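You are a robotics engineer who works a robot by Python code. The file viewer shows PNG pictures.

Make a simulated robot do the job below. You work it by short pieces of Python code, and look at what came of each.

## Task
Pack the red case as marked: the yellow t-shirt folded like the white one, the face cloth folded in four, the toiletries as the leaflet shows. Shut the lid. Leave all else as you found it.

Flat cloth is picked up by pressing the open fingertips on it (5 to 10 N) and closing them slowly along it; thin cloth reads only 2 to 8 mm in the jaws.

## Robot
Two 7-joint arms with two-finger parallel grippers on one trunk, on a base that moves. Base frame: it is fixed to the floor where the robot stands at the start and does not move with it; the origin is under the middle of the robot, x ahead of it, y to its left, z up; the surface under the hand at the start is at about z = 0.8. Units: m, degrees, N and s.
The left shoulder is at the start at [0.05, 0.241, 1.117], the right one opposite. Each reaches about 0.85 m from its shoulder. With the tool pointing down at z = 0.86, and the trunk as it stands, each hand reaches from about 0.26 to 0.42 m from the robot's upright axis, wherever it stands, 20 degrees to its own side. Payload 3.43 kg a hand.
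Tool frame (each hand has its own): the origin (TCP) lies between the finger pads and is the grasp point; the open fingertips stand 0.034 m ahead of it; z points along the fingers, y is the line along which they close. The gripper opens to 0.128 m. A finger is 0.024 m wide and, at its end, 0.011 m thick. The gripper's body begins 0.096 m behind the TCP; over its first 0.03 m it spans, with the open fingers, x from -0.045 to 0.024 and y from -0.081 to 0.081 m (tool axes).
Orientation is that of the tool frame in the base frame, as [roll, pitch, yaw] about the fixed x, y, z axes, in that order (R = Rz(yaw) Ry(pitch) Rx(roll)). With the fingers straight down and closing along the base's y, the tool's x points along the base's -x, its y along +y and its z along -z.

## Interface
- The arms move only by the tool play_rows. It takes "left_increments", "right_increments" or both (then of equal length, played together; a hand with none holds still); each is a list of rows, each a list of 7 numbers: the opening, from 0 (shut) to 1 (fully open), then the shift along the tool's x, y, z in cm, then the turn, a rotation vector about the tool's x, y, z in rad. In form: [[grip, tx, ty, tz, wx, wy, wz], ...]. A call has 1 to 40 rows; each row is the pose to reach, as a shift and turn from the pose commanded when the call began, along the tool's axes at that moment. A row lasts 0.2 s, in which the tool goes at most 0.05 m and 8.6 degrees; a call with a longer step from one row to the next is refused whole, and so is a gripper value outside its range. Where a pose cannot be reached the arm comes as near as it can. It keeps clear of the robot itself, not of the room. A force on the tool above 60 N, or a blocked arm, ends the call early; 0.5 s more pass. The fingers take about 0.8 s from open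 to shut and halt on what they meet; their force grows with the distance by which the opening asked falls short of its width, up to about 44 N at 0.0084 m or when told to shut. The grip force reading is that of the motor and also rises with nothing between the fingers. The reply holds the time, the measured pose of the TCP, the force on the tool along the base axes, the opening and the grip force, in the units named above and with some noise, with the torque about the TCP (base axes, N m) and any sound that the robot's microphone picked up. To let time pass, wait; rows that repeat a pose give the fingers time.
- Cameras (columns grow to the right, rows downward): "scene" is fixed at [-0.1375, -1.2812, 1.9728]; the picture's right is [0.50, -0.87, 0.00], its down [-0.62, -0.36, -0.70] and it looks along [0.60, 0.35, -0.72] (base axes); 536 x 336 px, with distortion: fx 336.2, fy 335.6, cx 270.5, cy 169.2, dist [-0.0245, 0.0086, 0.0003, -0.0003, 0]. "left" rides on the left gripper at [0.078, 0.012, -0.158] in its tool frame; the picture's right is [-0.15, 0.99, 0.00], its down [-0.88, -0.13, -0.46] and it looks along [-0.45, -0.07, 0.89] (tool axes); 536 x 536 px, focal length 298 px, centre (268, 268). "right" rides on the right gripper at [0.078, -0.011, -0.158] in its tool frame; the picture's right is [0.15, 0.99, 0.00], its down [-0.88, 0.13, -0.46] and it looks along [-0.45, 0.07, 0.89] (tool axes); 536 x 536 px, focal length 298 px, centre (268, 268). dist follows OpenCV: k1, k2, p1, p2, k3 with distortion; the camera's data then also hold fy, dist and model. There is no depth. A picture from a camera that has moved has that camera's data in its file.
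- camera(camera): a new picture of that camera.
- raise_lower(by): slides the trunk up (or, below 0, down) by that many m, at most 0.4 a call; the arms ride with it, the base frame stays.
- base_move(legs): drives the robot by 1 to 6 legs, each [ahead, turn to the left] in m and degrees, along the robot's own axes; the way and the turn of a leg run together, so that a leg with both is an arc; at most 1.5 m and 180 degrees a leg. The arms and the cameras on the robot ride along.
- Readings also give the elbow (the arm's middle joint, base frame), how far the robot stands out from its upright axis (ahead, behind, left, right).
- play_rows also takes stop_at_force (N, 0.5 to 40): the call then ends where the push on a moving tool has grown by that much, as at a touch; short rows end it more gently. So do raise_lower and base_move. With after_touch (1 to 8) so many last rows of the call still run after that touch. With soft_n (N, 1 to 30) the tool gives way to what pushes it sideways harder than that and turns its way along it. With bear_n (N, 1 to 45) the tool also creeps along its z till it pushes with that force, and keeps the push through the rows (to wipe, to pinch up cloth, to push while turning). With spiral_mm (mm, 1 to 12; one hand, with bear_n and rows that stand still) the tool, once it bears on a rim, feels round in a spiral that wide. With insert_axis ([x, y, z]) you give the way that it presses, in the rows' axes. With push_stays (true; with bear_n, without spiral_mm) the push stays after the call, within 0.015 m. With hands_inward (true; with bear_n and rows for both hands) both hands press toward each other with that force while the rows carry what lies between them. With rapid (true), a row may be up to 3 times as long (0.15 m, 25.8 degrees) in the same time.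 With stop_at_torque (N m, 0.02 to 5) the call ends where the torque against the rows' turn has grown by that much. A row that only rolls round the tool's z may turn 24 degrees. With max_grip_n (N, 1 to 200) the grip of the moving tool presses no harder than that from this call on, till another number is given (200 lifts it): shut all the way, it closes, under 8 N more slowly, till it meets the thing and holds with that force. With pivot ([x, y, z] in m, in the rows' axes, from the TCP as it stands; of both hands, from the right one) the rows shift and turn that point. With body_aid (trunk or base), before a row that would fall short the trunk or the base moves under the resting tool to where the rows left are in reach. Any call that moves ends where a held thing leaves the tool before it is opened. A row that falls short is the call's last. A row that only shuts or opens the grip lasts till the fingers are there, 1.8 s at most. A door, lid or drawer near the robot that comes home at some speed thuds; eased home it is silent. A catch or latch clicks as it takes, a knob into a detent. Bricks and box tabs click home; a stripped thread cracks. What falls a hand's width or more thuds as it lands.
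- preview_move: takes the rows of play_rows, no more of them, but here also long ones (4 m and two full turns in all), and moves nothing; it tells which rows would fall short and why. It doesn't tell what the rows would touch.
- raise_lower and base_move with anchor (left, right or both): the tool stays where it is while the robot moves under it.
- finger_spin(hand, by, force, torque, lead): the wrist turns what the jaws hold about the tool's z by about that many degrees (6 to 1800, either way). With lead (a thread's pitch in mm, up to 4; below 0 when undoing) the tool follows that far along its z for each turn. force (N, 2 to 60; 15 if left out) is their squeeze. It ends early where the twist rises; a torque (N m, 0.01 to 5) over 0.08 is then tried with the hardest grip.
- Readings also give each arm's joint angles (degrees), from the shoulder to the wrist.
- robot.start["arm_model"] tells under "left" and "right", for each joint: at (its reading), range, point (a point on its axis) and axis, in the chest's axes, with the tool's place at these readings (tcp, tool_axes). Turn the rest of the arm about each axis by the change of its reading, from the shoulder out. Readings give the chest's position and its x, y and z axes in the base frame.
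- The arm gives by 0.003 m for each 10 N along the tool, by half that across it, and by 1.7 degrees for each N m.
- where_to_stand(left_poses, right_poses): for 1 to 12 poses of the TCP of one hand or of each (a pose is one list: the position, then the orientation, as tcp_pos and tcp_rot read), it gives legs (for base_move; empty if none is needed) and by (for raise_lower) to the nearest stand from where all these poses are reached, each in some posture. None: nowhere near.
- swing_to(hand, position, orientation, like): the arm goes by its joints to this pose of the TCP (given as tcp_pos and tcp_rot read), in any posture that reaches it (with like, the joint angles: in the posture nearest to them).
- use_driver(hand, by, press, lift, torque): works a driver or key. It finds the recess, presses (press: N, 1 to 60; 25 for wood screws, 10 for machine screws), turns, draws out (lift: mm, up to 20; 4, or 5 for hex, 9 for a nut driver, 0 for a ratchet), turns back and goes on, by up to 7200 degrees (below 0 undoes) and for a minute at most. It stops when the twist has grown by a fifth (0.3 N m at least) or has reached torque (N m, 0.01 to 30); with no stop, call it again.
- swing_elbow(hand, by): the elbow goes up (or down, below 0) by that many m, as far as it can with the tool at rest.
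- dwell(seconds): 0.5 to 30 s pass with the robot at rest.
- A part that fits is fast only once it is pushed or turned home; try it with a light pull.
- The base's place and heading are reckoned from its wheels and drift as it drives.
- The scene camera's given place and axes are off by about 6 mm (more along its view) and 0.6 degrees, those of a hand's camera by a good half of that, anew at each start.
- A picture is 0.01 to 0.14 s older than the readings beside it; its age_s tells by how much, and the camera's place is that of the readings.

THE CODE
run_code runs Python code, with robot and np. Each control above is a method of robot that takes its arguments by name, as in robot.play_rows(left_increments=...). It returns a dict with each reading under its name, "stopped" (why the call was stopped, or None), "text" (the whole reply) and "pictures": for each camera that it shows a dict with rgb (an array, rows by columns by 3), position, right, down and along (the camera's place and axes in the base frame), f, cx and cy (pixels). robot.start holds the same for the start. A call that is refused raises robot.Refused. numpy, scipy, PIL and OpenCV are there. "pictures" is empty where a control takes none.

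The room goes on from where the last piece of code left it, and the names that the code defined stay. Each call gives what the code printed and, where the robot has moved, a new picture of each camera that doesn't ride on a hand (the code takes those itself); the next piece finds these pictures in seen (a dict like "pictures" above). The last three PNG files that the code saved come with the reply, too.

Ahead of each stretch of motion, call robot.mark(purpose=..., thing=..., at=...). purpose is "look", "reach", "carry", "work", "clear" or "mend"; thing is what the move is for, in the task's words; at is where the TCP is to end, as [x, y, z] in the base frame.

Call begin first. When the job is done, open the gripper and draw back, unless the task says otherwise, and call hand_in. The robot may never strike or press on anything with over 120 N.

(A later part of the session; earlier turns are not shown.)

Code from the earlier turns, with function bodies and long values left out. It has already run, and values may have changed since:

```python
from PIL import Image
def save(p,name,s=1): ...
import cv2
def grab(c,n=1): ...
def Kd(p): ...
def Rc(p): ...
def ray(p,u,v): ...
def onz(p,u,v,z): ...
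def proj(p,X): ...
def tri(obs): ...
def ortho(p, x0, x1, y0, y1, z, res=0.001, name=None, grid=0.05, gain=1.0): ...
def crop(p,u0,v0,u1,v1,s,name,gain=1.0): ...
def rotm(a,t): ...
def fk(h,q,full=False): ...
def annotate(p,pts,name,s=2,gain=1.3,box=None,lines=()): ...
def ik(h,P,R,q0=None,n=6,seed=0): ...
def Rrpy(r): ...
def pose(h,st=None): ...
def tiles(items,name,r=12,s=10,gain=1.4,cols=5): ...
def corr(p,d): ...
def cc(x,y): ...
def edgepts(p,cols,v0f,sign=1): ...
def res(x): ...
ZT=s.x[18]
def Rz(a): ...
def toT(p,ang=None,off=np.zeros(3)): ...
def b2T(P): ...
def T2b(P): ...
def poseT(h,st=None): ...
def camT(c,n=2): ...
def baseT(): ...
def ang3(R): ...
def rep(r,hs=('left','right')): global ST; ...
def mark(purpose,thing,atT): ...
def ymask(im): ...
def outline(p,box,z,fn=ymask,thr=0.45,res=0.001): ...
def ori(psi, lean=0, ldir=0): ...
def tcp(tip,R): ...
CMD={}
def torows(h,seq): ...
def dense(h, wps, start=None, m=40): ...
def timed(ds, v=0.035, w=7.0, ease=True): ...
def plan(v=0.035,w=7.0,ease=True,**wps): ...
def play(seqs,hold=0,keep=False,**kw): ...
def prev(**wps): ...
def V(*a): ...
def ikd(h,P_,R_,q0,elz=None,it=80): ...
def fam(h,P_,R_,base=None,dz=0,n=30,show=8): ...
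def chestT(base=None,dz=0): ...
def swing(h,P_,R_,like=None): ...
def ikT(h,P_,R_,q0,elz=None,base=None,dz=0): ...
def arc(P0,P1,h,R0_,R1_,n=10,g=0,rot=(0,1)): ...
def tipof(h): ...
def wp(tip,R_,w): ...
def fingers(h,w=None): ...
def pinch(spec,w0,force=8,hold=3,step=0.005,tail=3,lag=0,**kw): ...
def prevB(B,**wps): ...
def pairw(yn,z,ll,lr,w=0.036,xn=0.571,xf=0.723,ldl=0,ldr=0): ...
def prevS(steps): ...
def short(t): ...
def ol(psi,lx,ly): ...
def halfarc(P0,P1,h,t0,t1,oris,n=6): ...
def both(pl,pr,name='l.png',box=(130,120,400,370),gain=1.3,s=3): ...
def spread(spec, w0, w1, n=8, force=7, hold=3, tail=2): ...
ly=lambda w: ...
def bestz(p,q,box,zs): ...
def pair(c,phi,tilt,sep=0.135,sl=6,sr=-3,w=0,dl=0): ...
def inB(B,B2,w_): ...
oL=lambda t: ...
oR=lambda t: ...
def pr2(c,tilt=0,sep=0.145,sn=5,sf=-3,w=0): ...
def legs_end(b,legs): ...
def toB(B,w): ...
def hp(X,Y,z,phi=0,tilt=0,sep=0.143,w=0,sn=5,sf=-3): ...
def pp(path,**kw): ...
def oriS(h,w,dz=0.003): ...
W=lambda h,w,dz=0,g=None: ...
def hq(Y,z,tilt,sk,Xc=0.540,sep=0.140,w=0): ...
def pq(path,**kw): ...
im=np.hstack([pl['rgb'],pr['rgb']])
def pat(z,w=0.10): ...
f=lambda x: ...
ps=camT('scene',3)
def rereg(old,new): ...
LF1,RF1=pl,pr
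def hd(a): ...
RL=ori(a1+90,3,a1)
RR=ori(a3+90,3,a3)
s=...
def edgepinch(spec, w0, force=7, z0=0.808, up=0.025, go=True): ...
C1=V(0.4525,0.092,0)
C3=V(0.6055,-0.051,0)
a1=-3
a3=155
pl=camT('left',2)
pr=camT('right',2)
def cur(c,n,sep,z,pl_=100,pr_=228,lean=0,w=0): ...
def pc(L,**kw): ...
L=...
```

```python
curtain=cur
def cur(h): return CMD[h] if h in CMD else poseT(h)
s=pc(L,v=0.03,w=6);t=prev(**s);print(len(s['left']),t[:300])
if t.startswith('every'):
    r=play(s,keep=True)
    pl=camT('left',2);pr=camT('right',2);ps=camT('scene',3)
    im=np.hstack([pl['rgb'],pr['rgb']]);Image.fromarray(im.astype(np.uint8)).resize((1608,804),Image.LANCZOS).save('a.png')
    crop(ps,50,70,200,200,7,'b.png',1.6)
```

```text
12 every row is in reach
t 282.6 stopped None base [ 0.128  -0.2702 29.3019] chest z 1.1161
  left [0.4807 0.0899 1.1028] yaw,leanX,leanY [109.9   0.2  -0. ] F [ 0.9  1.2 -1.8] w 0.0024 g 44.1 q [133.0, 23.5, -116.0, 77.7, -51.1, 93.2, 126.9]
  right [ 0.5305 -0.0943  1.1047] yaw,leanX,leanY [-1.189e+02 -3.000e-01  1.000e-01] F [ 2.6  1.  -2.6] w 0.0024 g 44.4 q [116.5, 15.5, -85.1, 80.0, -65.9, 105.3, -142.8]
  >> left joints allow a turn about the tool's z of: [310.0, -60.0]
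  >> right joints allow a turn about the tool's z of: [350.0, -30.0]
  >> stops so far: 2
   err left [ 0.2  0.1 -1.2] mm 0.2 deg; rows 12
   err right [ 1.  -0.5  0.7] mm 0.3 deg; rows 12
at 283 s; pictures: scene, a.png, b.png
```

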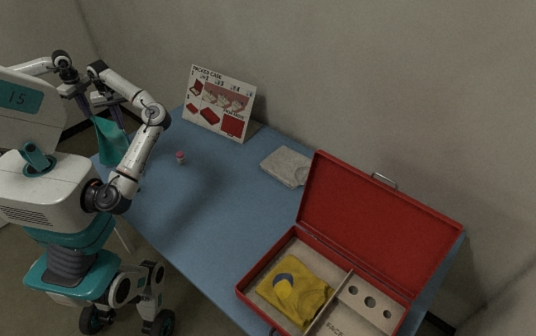

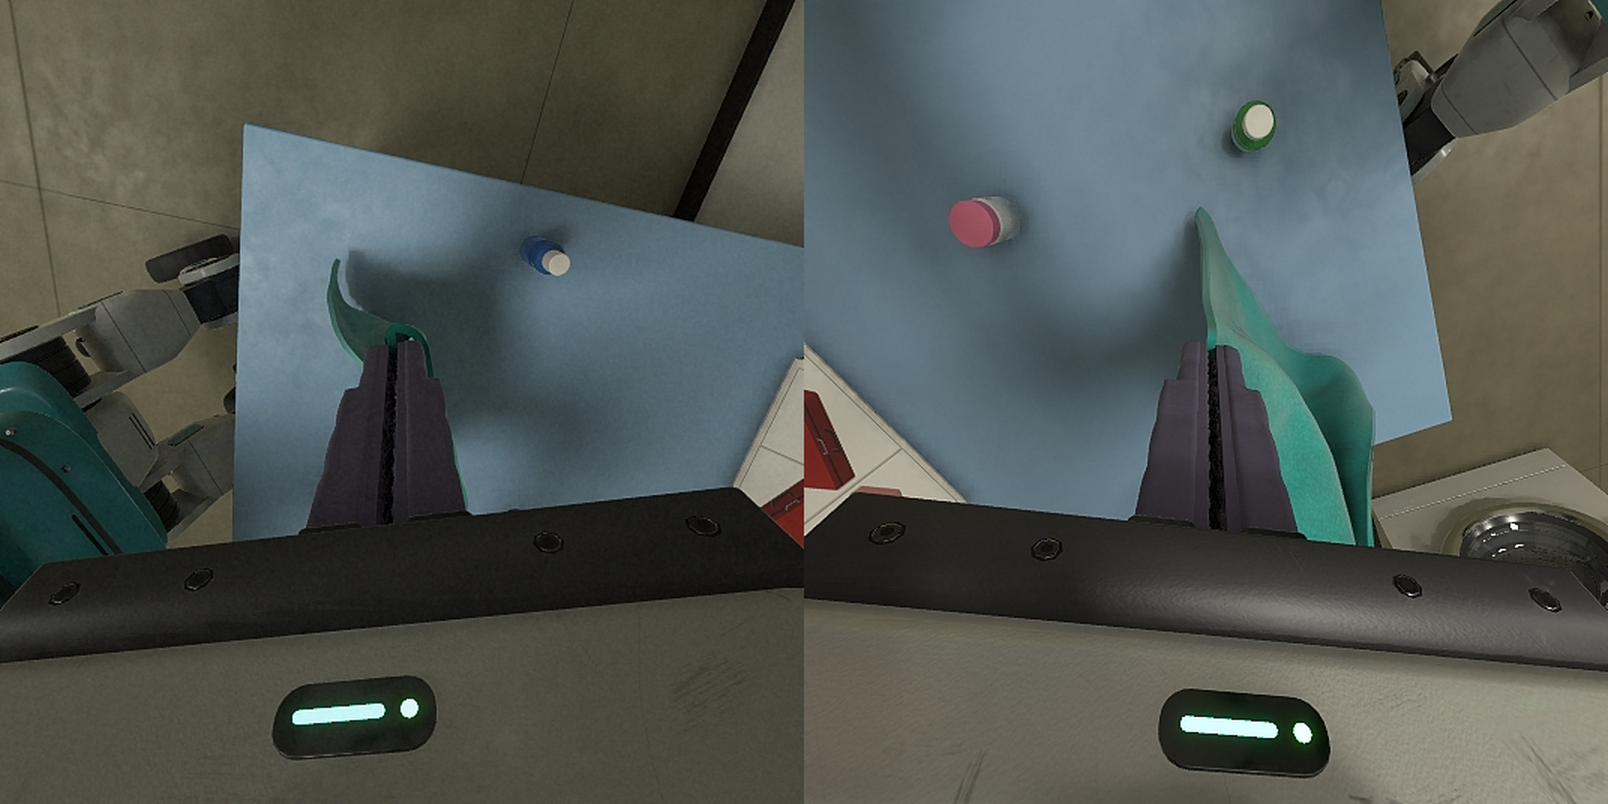

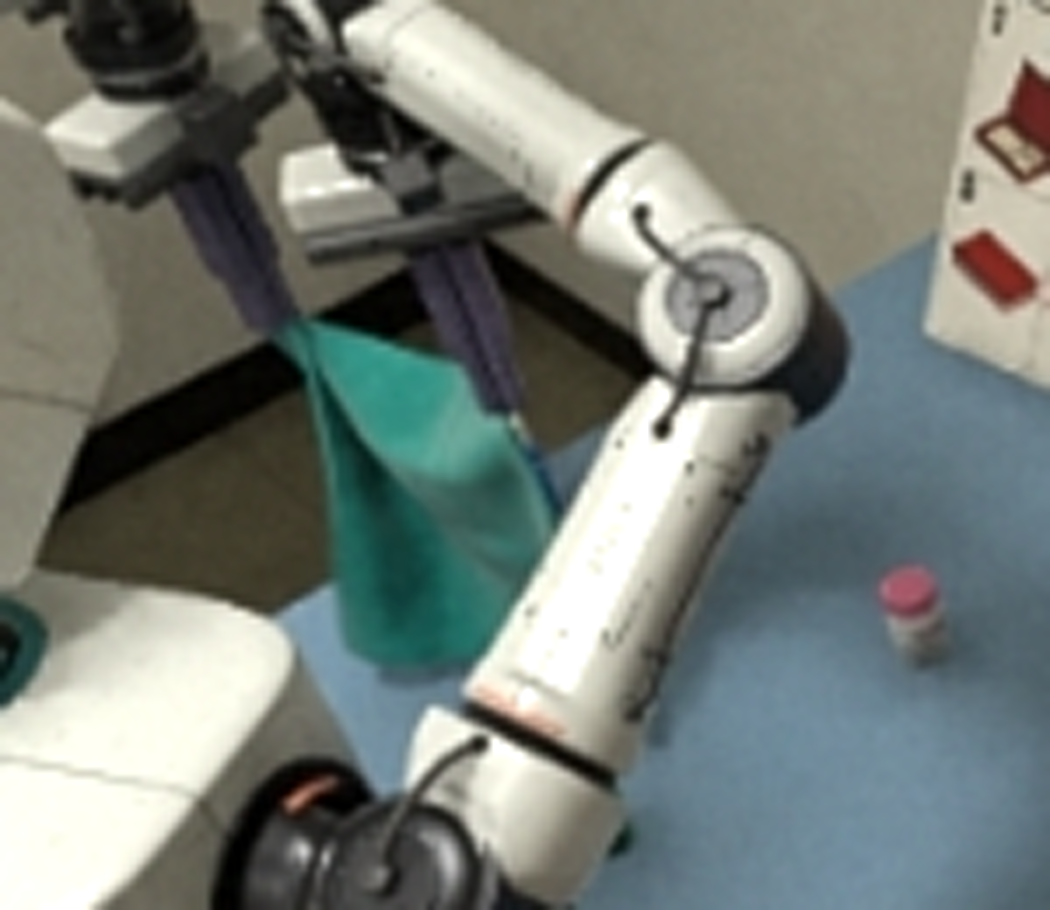

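```python
pl=camT('left',5);pr=camT('right',5);ps=camT('scene',8)
crop(pl,190,150,340,350,6,'a.png',1.6);crop(pr,230,120,400,380,4,'b.png',1.3);crop(ps,75,100,145,180,14,'c.png',1.7)
for z in (0.802,0.81,0.82,0.83):
    a=onz(pl,223.5,173,z);b_=onz(pr,264,139,z);print(z,np.round(a,3),np.round(b_,3),np.linalg.norm(a-b_),np.linalg.norm(a-tipof('left')),np.linalg.norm(b_-tipof('right')),np.round(proj(ps,np.array([a,b_])),1).tolist())
```

```text
0.802 [0.418 0.081 0.802] [ 0.518 -0.143  0.802] 0.24505157972532565 0.2742396669279936 0.27332014002998767 [[99.9, 166.2], [144.2, 176.8]]
0.81 [0.419 0.082 0.81 ] [ 0.518 -0.143  0.81 ] 0.24641727959924548 0.26622039485054116 0.2655540792409369 [[99.3, 164.8], [143.8, 175.7]]
0.82 [0.42  0.084 0.82 ] [ 0.518 -0.144  0.82 ] 0.248142364711948 0.2562110382544332 0.2558682258430075 [[98.6, 163.1], [143.2, 174.4]]
0.83 [0.421 0.086 0.83 ] [ 0.517 -0.144  0.83 ] 0.24988701971724425 0.24621991546231167 0.2462091669850378 [[97.8, 161.3], [142.7, 173.0]]
at 286 s; pictures: a.png, b.png, c.png
```

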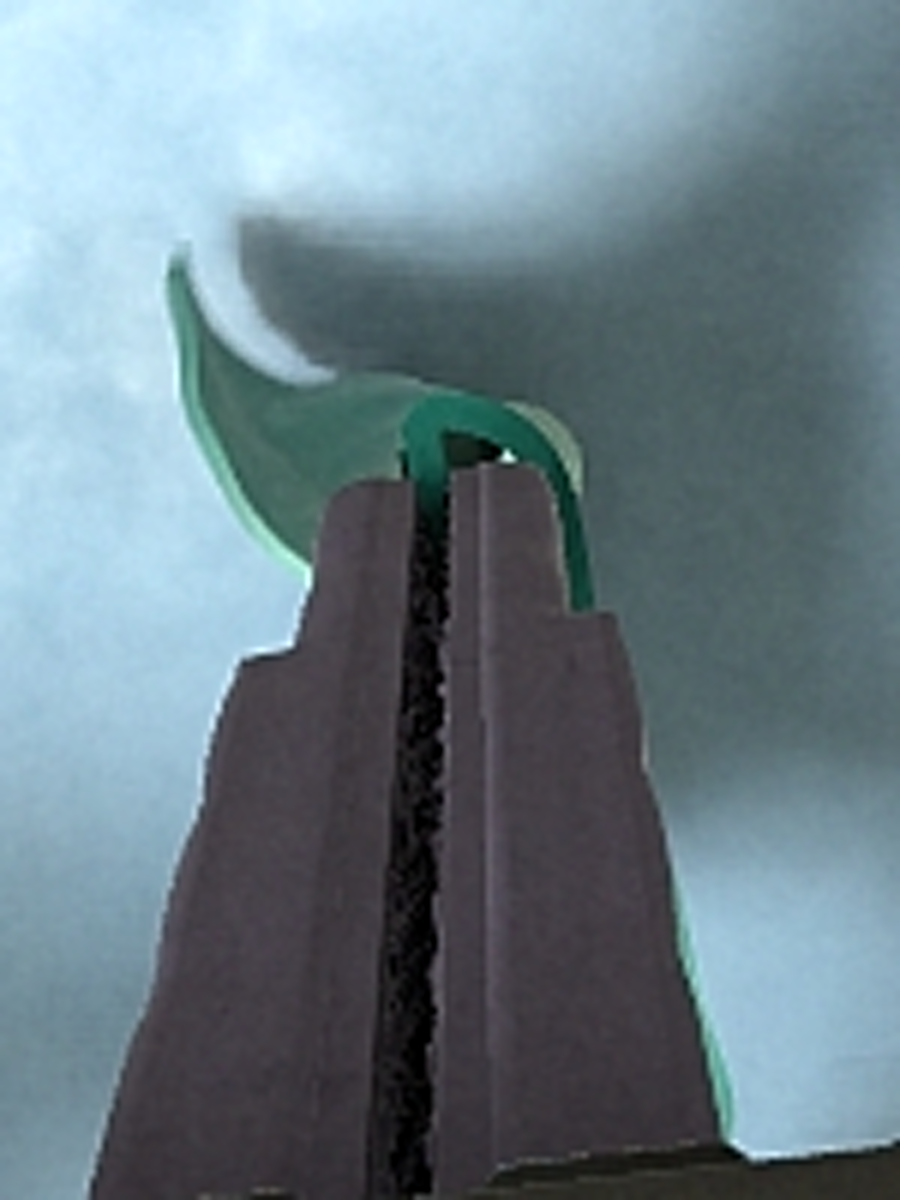

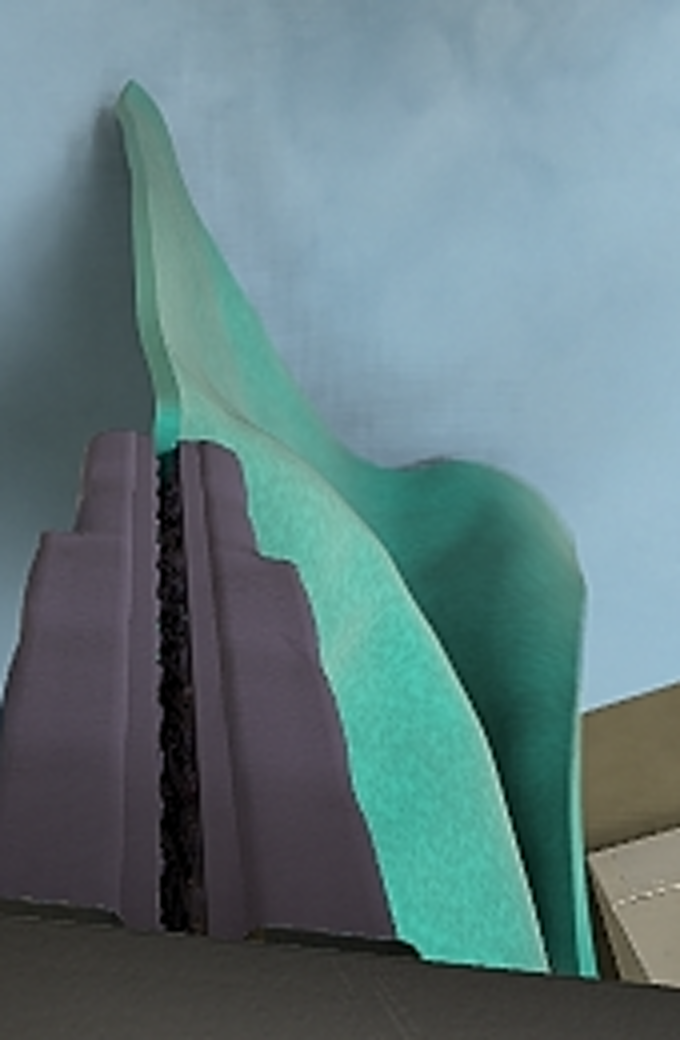

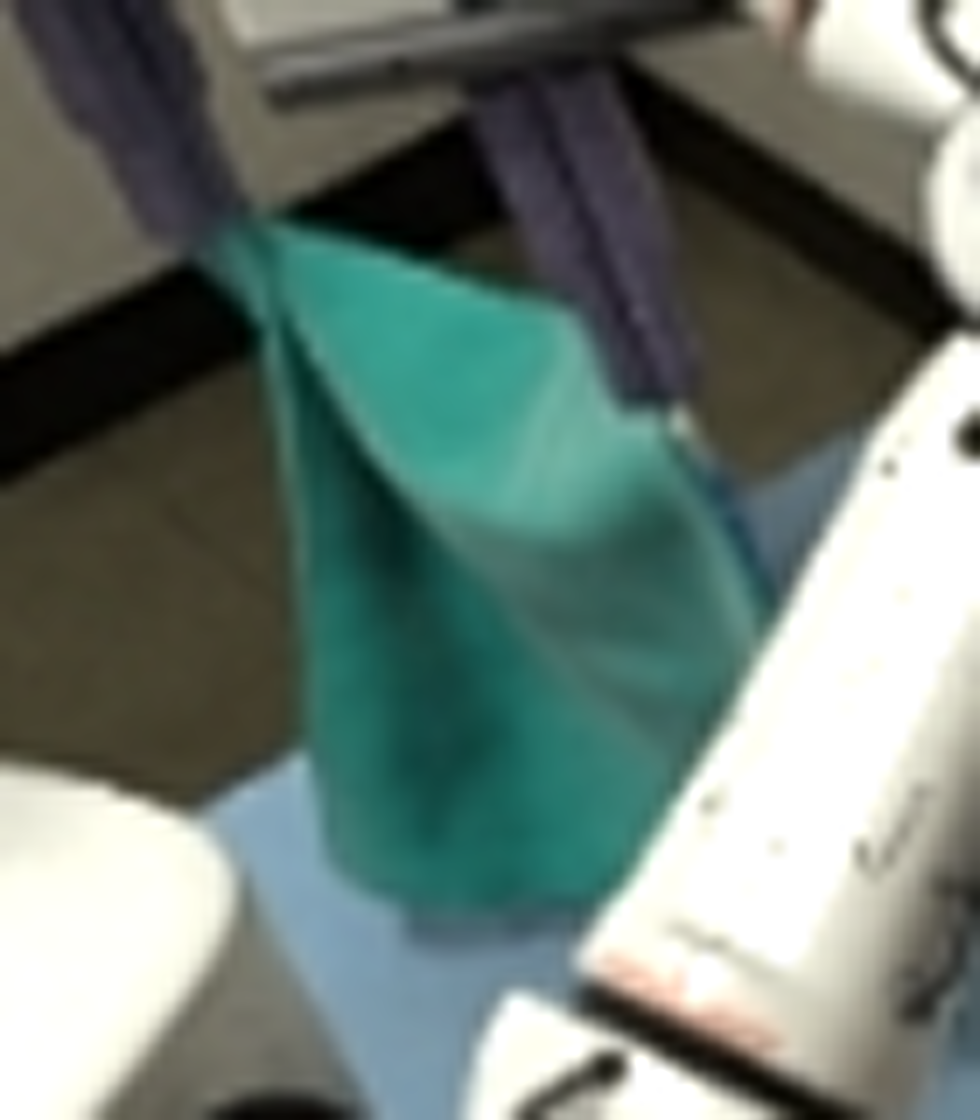

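```python
L=[curtain((0.503,-0.004),15,0.21,1.11,25,226),curtain((0.50,-0.006),15,0.232,1.15,-45,226)]
s=pc(L,v=0.03,w=8);t=prev(**s);print(len(s['left']),t[:300])
if t.startswith('every'):
    r=play(s,keep=True)
    pl=camT('left',3);pr=camT('right',3);ps=camT('scene',4)
    im=np.hstack([pl['rgb'],pr['rgb']]);Image.fromarray(im.astype(np.uint8)).resize((1608,804),Image.LANCZOS).save('a.png')
    crop(ps,50,60,200,190,7,'b.png',1.6)
```

```text
20 every row is in reach
t 291.5 stopped None base [ 0.1279 -0.2702 29.3019] chest z 1.1158
  left [0.4697 0.1062 1.1829] yaw,leanX,leanY [-29.8   0.2  -0.1] F [ 0.1 -1.6 -2. ] w 0.0024 g 43.7 q [132.5, 22.5, -104.6, 64.8, -55.3, 108.8, -15.9]
  right [ 0.5309 -0.1183  1.1841] yaw,leanX,leanY [-1.189e+02 -2.000e-01  1.000e-01] F [ 0.1 -1.  -1.7] w 0.0024 g 44.2 q [128.1, 15.2, -89.0, 71.6, -56.8, 110.6, -148.9]
  >> left joints allow a turn about the tool's z of: [160.0, -200.0]
  >> right joints allow a turn about the tool's z of: [350.0, -20.0]
  >> stops so far: 2
   err left [-0.3  0.2 -1.1] mm 0.3 deg; rows 20
   err right [ 0.9 -0.2  0.1] mm 0.2 deg; rows 20
at 292 s; pictures: scene, a.png, b.png
```

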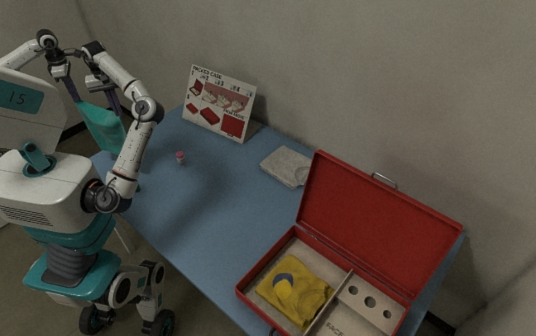

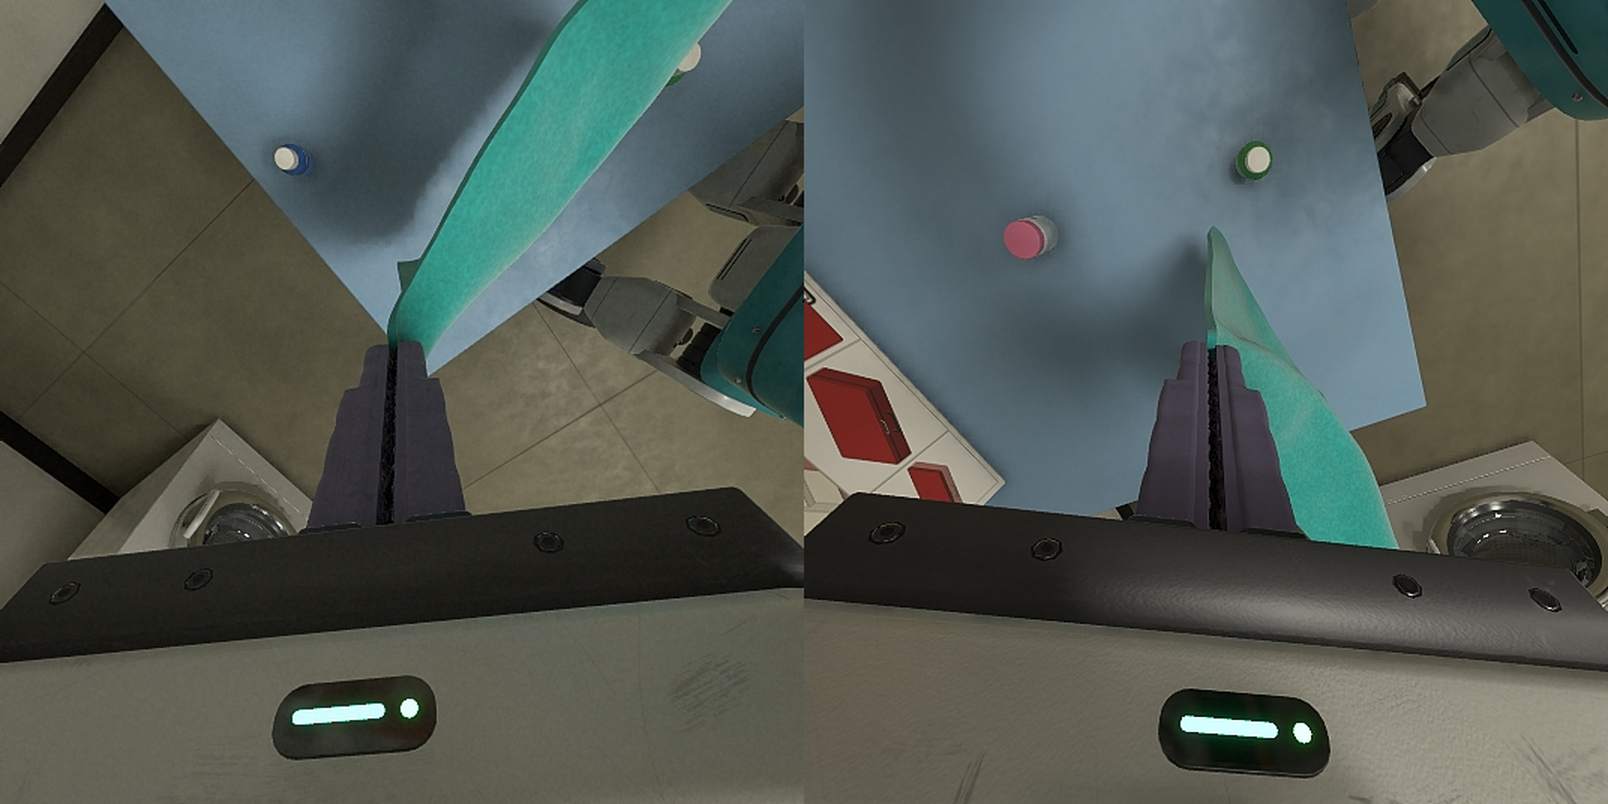

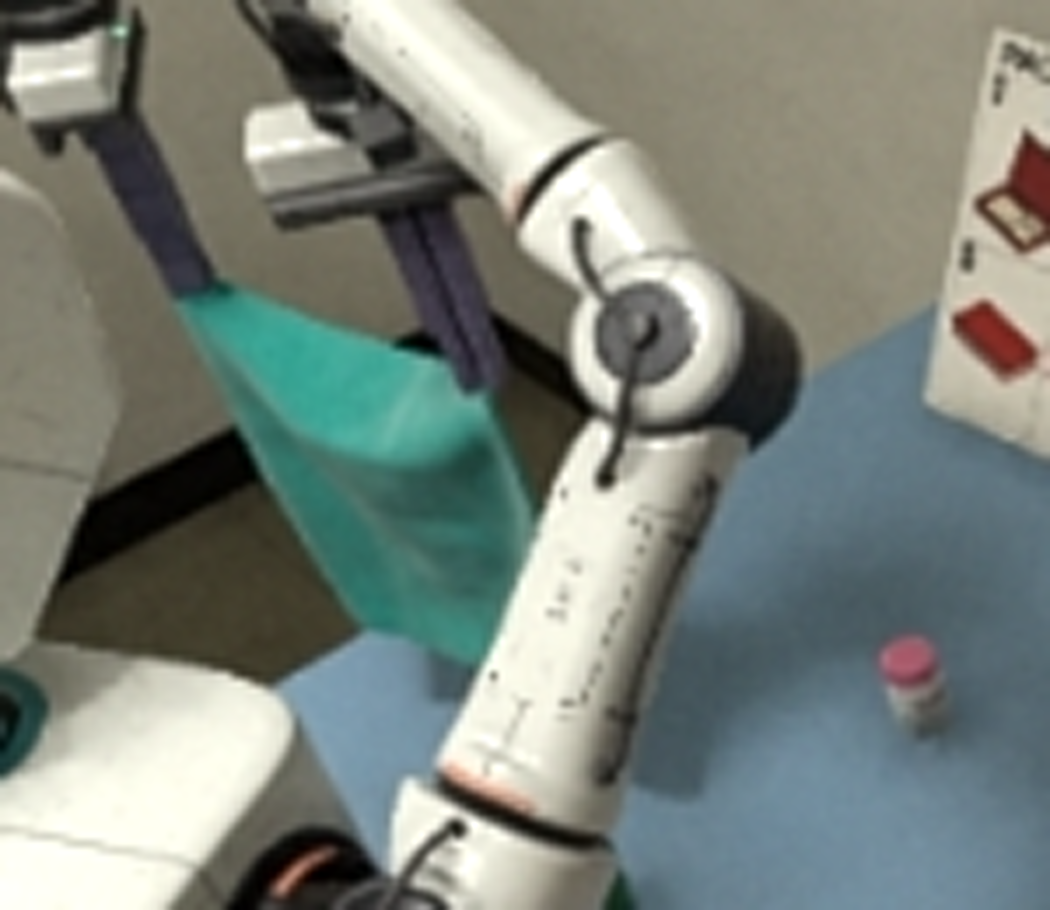

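```python
print(tri([(pl,265.5,175),(ps,101.9,150.2)]))
for z in (0.88,0.89,0.90,0.91):
    a=onz(pl,265.5,175,z);b_=onz(pr,272.7,152,z);print(z,np.round(a,3),np.round(b_,3),round(np.linalg.norm(a-b_),3),round(np.linalg.norm(a-tipof('left')),3),round(np.linalg.norm(b_-tipof('right')),3),np.round(proj(ps,np.array([a,b_])),1).tolist())
b=baseT()
for hh,n in ((-25,-35),(-28,-35)):
    B=(b[0],b[1],hh);o=V(b[0],b[1],0);u=hd(n);c0=o+hd(hh)*0.46
    st=[(B,*curtain(c0+u*d,n,0.25,z,-45,226)) for d,z in ((0,1.15),(0.08,1.07),(0.0,0.99),(-0.07,0.93),(0.0,0.90),(0.07,0.82),(0.10,0.81))]
    print(hh,n,np.round(c0,3),short(prevS(st)))
```

```text
(array([0.46730137, 0.10936244, 0.85656427]), [[0.1, 0.4], [0.1, -0.0]])
0.88 [0.471 0.107 0.88 ] [ 0.513 -0.146  0.88 ] 0.256 0.269 0.272 [[101.2, 146.5], [139.1, 166.2]]
0.89 [0.472 0.106 0.89 ] [ 0.513 -0.147  0.89 ] 0.256 0.259 0.262 [[100.8, 144.9], [138.6, 164.8]]
0.9 [0.473 0.104 0.9  ] [ 0.513 -0.148  0.9  ] 0.256 0.249 0.253 [[100.4, 143.4], [138.1, 163.4]]
0.91 [0.475 0.103 0.91 ] [ 0.513 -0.149  0.91 ] 0.256 0.239 0.243 [[100.1, 141.8], [137.6, 161.9]]
-25 -35 [ 0.545 -0.465  0.   ] every row is in reach
-28 -35 [ 0.534 -0.486  0.   ] every row is in reach
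at 292 s; pictures: scene
```

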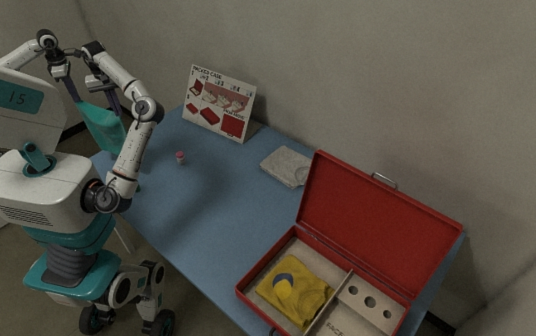

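```python
ps=camT('scene',10)
print(proj(ps,np.array([tipof('left'),tipof('right')])))
u0,v0,s_=65,85,12
crop(ps,u0,v0,155,180,s_,'a.png',1.8)
im=cv2.imread('a.png')
for P_ in (tipof('left'),tipof('right'),V(0.473,0.104,0.9),V(0.467,0.109,0.857),V(0.45,-0.184,0.879),V(0.697,-0.2,0.86)):
    u,v=proj(ps,np.array([P_]))[0];cv2.circle(im,(int((u-u0)*s_),int((v-v0)*s_)),5,(0,0,255),2)
cv2.imwrite('a.png',im)
crop(pl,230,120,330,240,8,'b.png',1.3)
```

```text
[[ 78.30406297  99.9962858 ]
 [120.06660557 113.92868185]]
at 292 s; pictures: a.png, b.png
```

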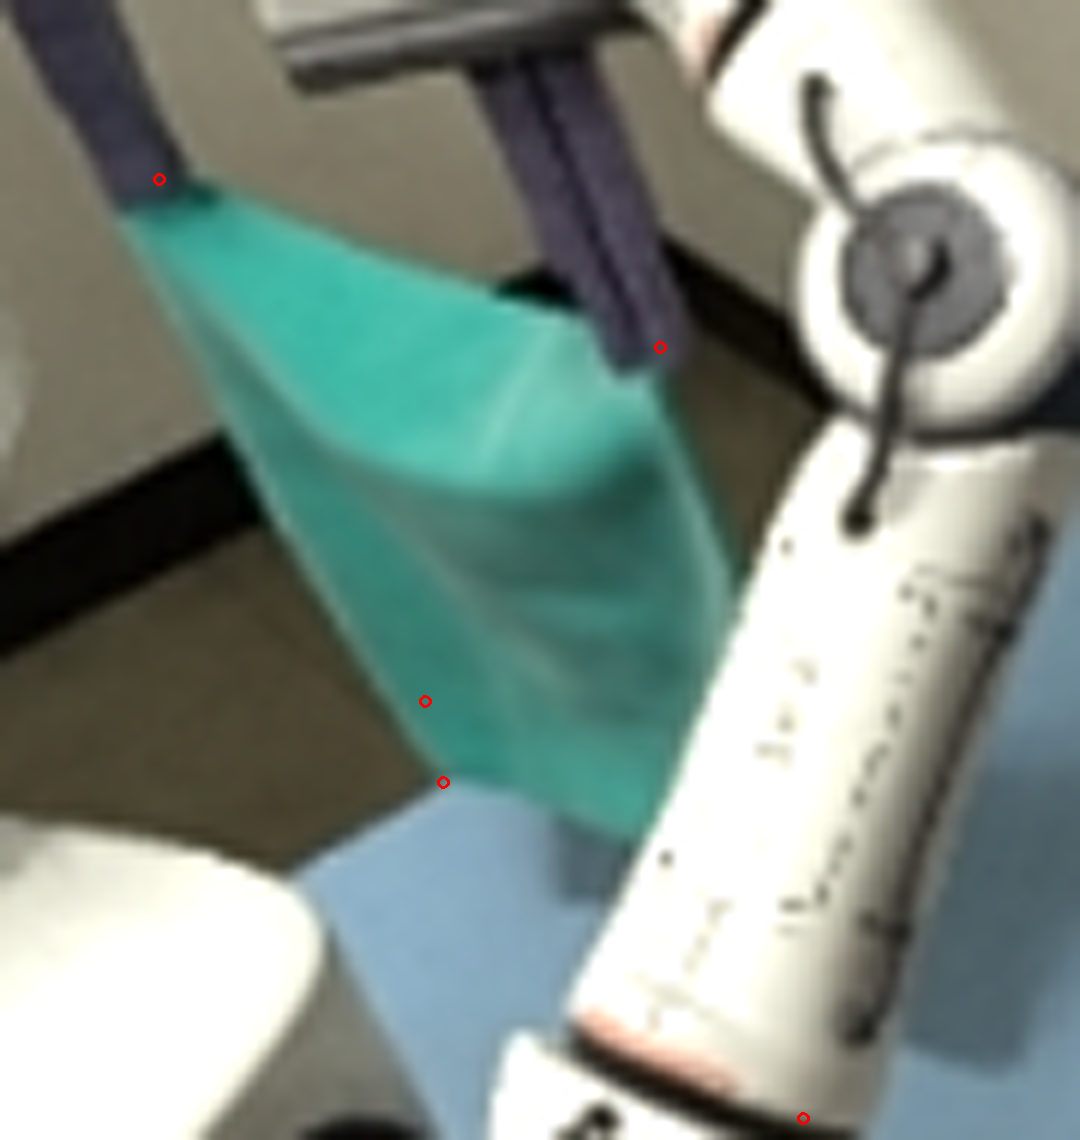

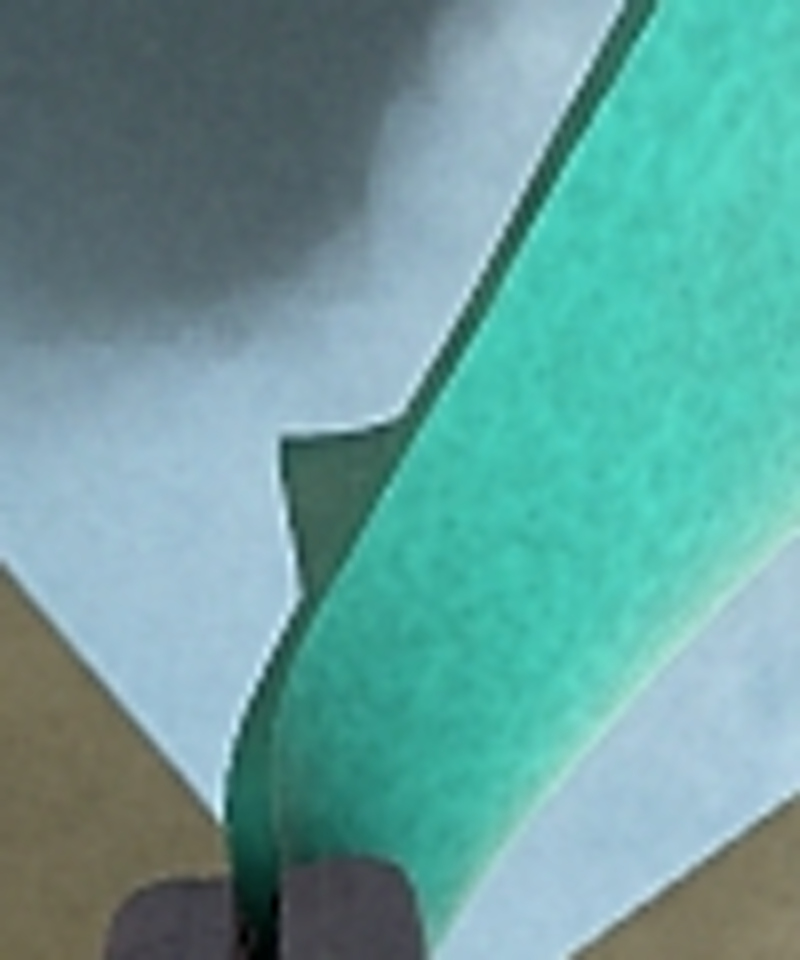

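```python
mark('carry','face cloth',V(0.55,-0.47,1.18))
r=robot.base_move(legs=[[0,-56]]);CMD.clear();rep(r,['left','right'])
pl=camT('left',3);pr=camT('right',3);ps=camT('scene',8)
im=np.hstack([pl['rgb'],pr['rgb']]);Image.fromarray(im.astype(np.uint8)).resize((1608,804),Image.LANCZOS).save('a.png')
u0,v0,s_=120,100,7
crop(ps,u0,v0,270,260,s_,'b.png',1.7)
print(proj(ps,np.array([tipof('left'),tipof('right')])))
```

```text
t 294.8 stopped None base [  0.124   -0.2699 -26.7981] chest z 1.1158
  left [ 0.6326 -0.3464  1.183 ] yaw,leanX,leanY [-86.1  -0.1  -0.2] F [-0.6 -1.4 -3.1] w 0.0024 g 44.1 q [132.4, 22.5, -104.4, 64.6, -55.4, 108.9, -16.3]
  right [ 0.4801 -0.5225  1.1844] yaw,leanX,leanY [-1.751e+02 -1.000e-01  1.000e-01] F [ 0.1 -0.5 -0.3] w 0.0024 g 43.7 q [128.1, 15.1, -89.0, 71.6, -56.8, 110.7, -148.5]
  >> stops so far: 2
[[175.98083798 125.25133816]
 [172.85735116 167.81216988]]
at 295 s; pictures: scene, a.png, b.png
```

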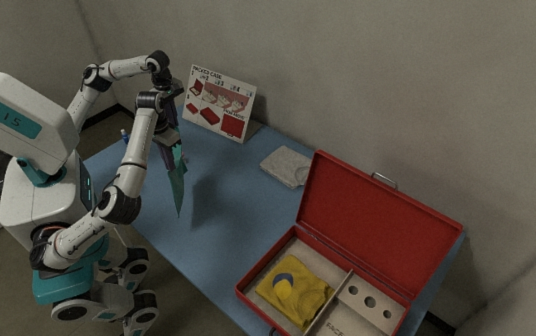

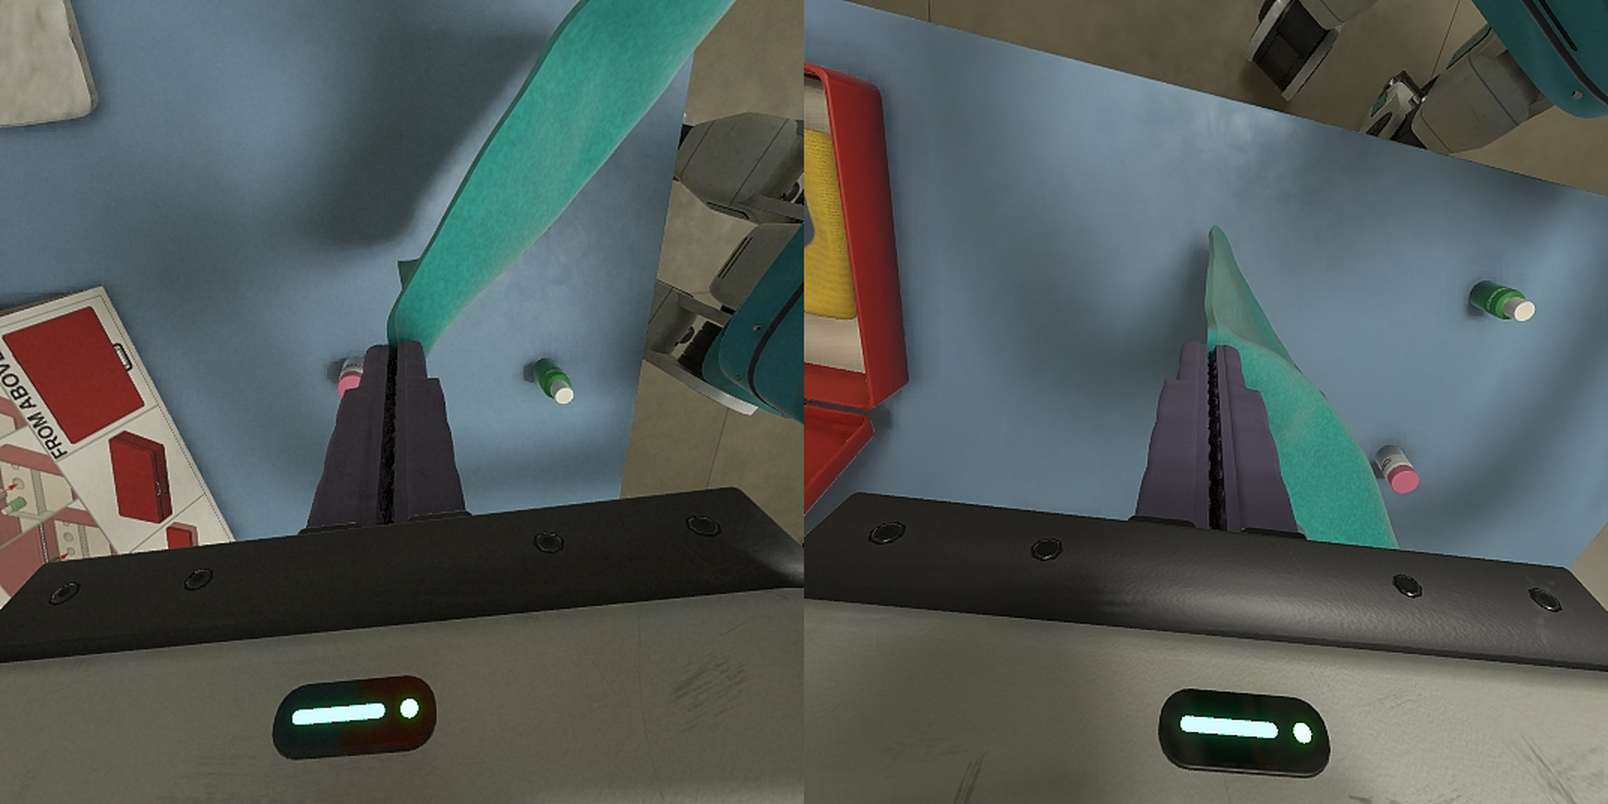

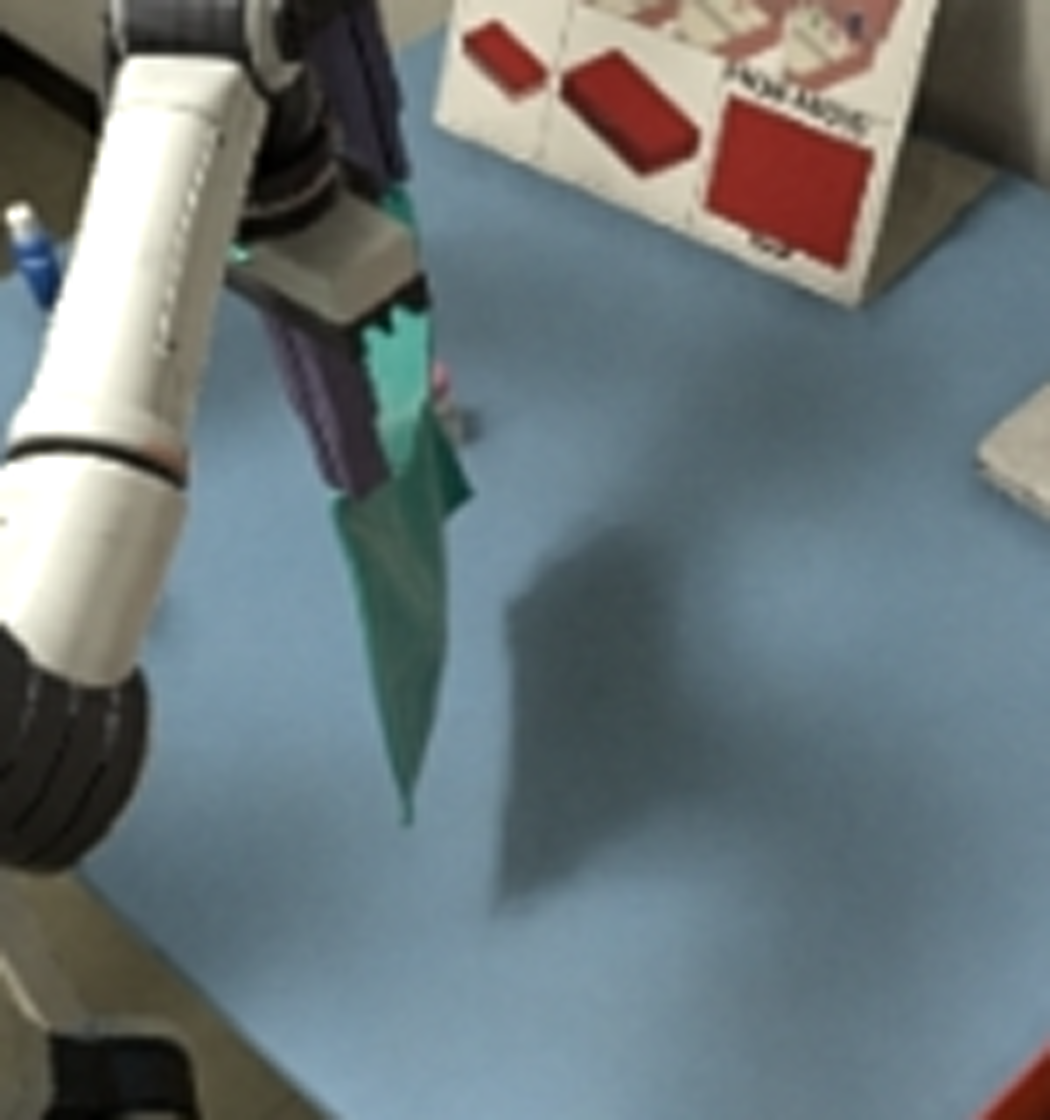

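```python
A_=tri([(pl,265.5,174.7),(ps,187.1,169.9)]);B_=tri([(pr,273.5,151),(ps,177.8,217.8)]);print(A_,B_)
print(np.linalg.norm(A_[0]-B_[0]),np.linalg.norm(A_[0]-tipof('left')),np.linalg.norm(B_[0]-tipof('right')))
print(onz(pr,(1483-804)/1.5,298/1.5,0.80),onz(pl,548/1.5,372/1.5,0.80))
```

```text
(array([ 0.63089654, -0.35003051,  0.90149698]), [[1.1, 0.7], [0.4, -0.0]]) (array([ 0.44165506, -0.52236123,  0.90243829]), [[0.8, -1.4], [0.5, -0.2]])
0.25595136147695347 0.2475330933146526 0.2509212887339458
[ 0.45790842 -0.18187672  0.8       ] [ 0.44961755 -0.18000198  0.8       ]
at 295 s; pictures: none, as the robot has not moved
```

```python
n=-35;u=hd(n);c0=V(0.545,-0.48,0)
CT=lambda d,z,sep=0.232,lean=0,w=0,lat=0: curtain(c0+u*d+hd(n+90)*lat,n,sep,z,-48,229,lean,w)
mark('work','face cloth (first fold)',c0+u*0.04+V(0,0,0.845))
L=[CT(0.085,1.085),CT(0.075,1.05),CT(0.02,1.015),CT(-0.04,0.965),CT(-0.085,0.93)]
s=pc(L,v=0.022,w=6);t=prev(**s);print(len(s['left']),t[:300])
if t.startswith('every'):
    r=play(s,keep=True)
    pl=camT('left',3);pr=camT('right',3);ps=camT('scene',4)
    ortho(pl,0.35,0.78,-0.72,-0.26,ZT+0.003,0.0006,'a.png',gain=1.2);ortho(pr,0.35,0.78,-0.72,-0.26,ZT+0.003,0.0006,'b.png',gain=1.2)
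    crop(ps,140,150,260,260,8,'c.png',1.7)
```

```text
20 right hand would fall short: row 8 (row 8: joint 6, 7 at its end (1 is at the shoulder); short by 0.02 m and 2.0 degrees; another posture of the arm reaches the last pose; with body_aid the robot looks for a place from which the rows are in reach)
at 295 s; pictures: scene
```

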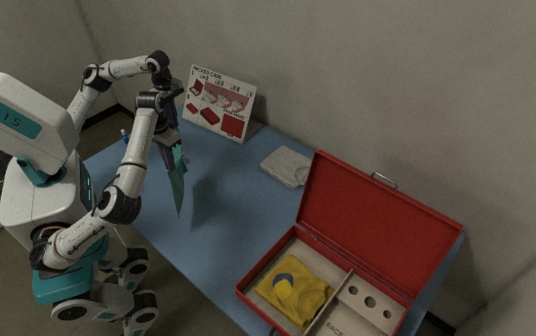

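```python
c0=V(0.535,-0.473,0)
CT=lambda d,z,sep=0.232,lean=0,w=0,lat=0: curtain(c0+u*d+hd(n+90)*lat,n,sep,z,-46,218,lean,w)
L=[CT(0.08,1.08),CT(0.07,1.05),CT(0.02,1.015),CT(-0.04,0.965),CT(-0.085,0.93)]
s=pc(L,v=0.022,w=6);t=prev(**s);print(len(s['left']),t[:300])
if t.startswith('every'):
    r=play(s,keep=True)
    pl=camT('left',3);pr=camT('right',3);ps=camT('scene',4)
    ortho(pl,0.35,0.78,-0.72,-0.26,ZT+0.003,0.0006,'a.png',gain=1.2);ortho(pr,0.35,0.78,-0.72,-0.26,ZT+0.003,0.0006,'b.png',gain=1.2)
    crop(ps,140,150,260,260,8,'c.png',1.7)
```

```text
19 every row is in reach
t 300.1 stopped None base [  0.124   -0.2699 -26.7981] chest z 1.1165
  left [ 0.5317 -0.3288  0.9635] yaw,leanX,leanY [-81.    0.1  -0.1] F [ 0.  -0.2 -1.5] w 0.0024 g 44.1 q [123.4, 35.3, -112.8, 114.4, -66.2, 77.7, 16.6]
  right [ 0.3983 -0.5187  0.9639] yaw,leanX,leanY [-177.    -0.     0.2] F [-0.2 -3.1  0.4] w 0.0024 g 43.8 q [112.9, 32.8, -98.3, 118.2, -70.8, 84.9, -126.5]
  >> left joints allow a turn about the tool's z of: [190.0, -170.0]
  >> right joints allow a turn about the tool's z of: [330.0, -50.0]
  >> stops so far: 2
   err left [-0.2  0.4 -0.5] mm 0.1 deg; rows 19
   err right [-0.6  0.6 -0.1] mm 0.2 deg; rows 19
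at 300 s; pictures: scene, a.png, b.png, c.png
```

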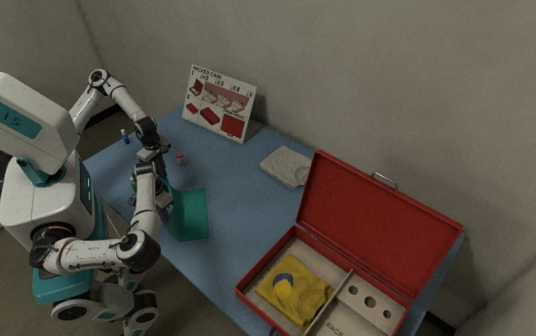

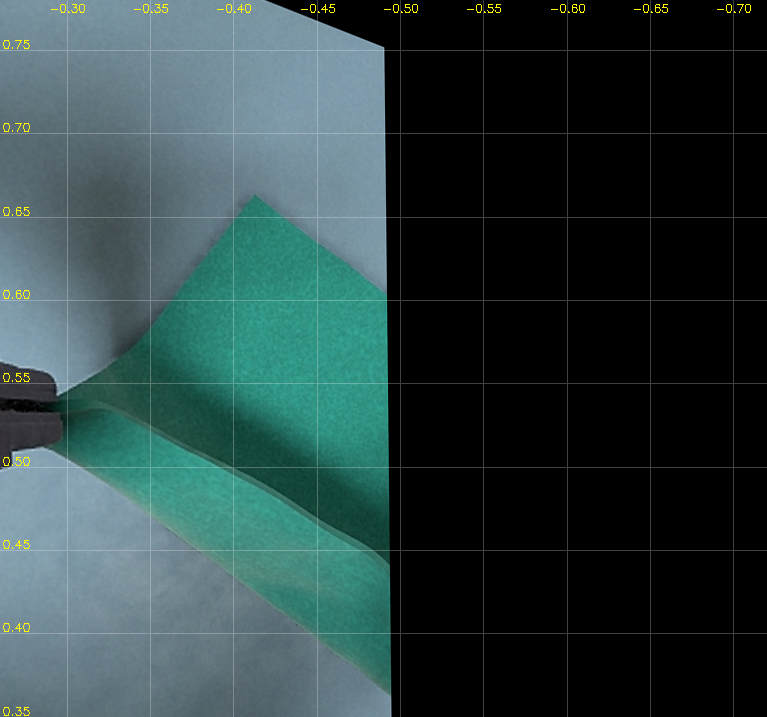

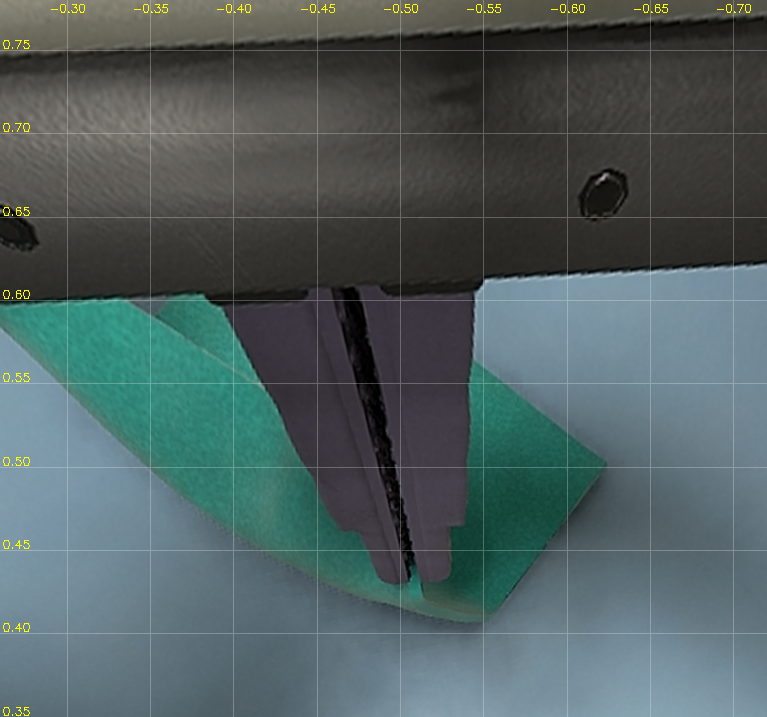

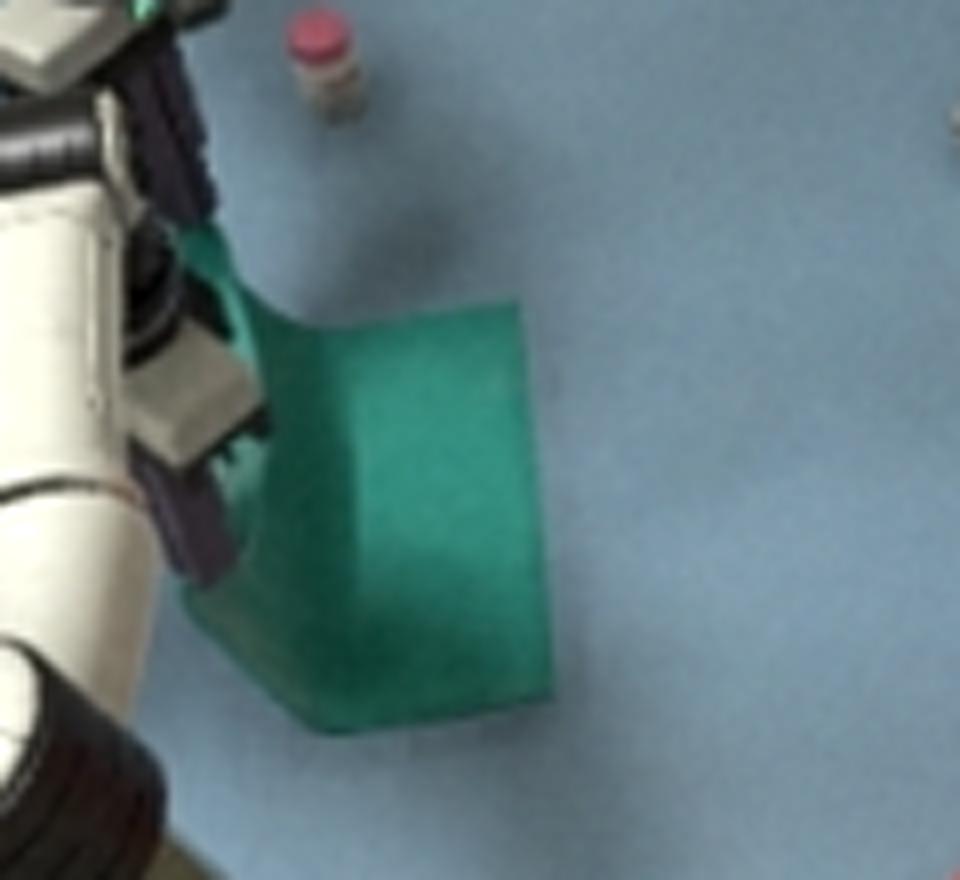

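```python
n=-37.5;u=hd(n);c0=V(0.5825,-0.518,0)
CT=lambda d,z,sep=0.232,lean=0,w=0,lat=0: curtain(c0+u*d+hd(n+90)*lat,n,sep,z,-45,222,lean,w)
L=[CT(-0.105,0.915,lean=-4),CT(-0.055,0.868,lean=-10),CT(-0.020,0.826,lean=-12)]
s=pc(L,v=0.018,w=6);t=prev(**s);print(len(s['left']),t[:300])
if t.startswith('every'):
    r=play(s,keep=True)
    pl=camT('left',3);pr=camT('right',3);ps=camT('scene',4)
    ortho(pl,0.50,0.74,-0.52,-0.28,ZT+0.003,0.0003,'a.png',grid=0.02,gain=1.2);ortho(pr,0.36,0.60,-0.70,-0.46,ZT+0.003,0.0003,'b.png',grid=0.02,gain=1.2)
    crop(ps,140,150,260,260,8,'c.png',1.7)
```

```text
12 every row is in reach
t 303.2 stopped None base [  0.124   -0.2699 -26.7981] chest z 1.1141
  left [ 0.643  -0.4183  0.859 ] yaw,leanX,leanY [-83.1  -9.1   7.1] F [-0.1 -1.2 -0.8] w 0.0024 g 43.9 q [99.8, 11.7, -114.4, 61.2, -63.8, 85.3, -12.1]
  right [ 0.5018 -0.6024  0.8589] yaw,leanX,leanY [-174.9   -9.4    7.3] F [-0.4 -1.4 -0.4] w 0.0024 g 43.6 q [96.2, 25.5, -104.2, 79.4, -71.5, 85.2, -160.1]
  >> left joints allow a turn about the tool's z of: [160.0, -190.0]
  >> right joints allow a turn about the tool's z of: [350.0, -10.0]
  >> stops so far: 2
   err left [ 0.1 -0.2 -0.3] mm 0.4 deg; rows 12
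   err right [ 0.2 -0.3 -0.4] mm 0.1 deg; rows 12
at 303 s; pictures: scene, a.png, b.png, c.png
```

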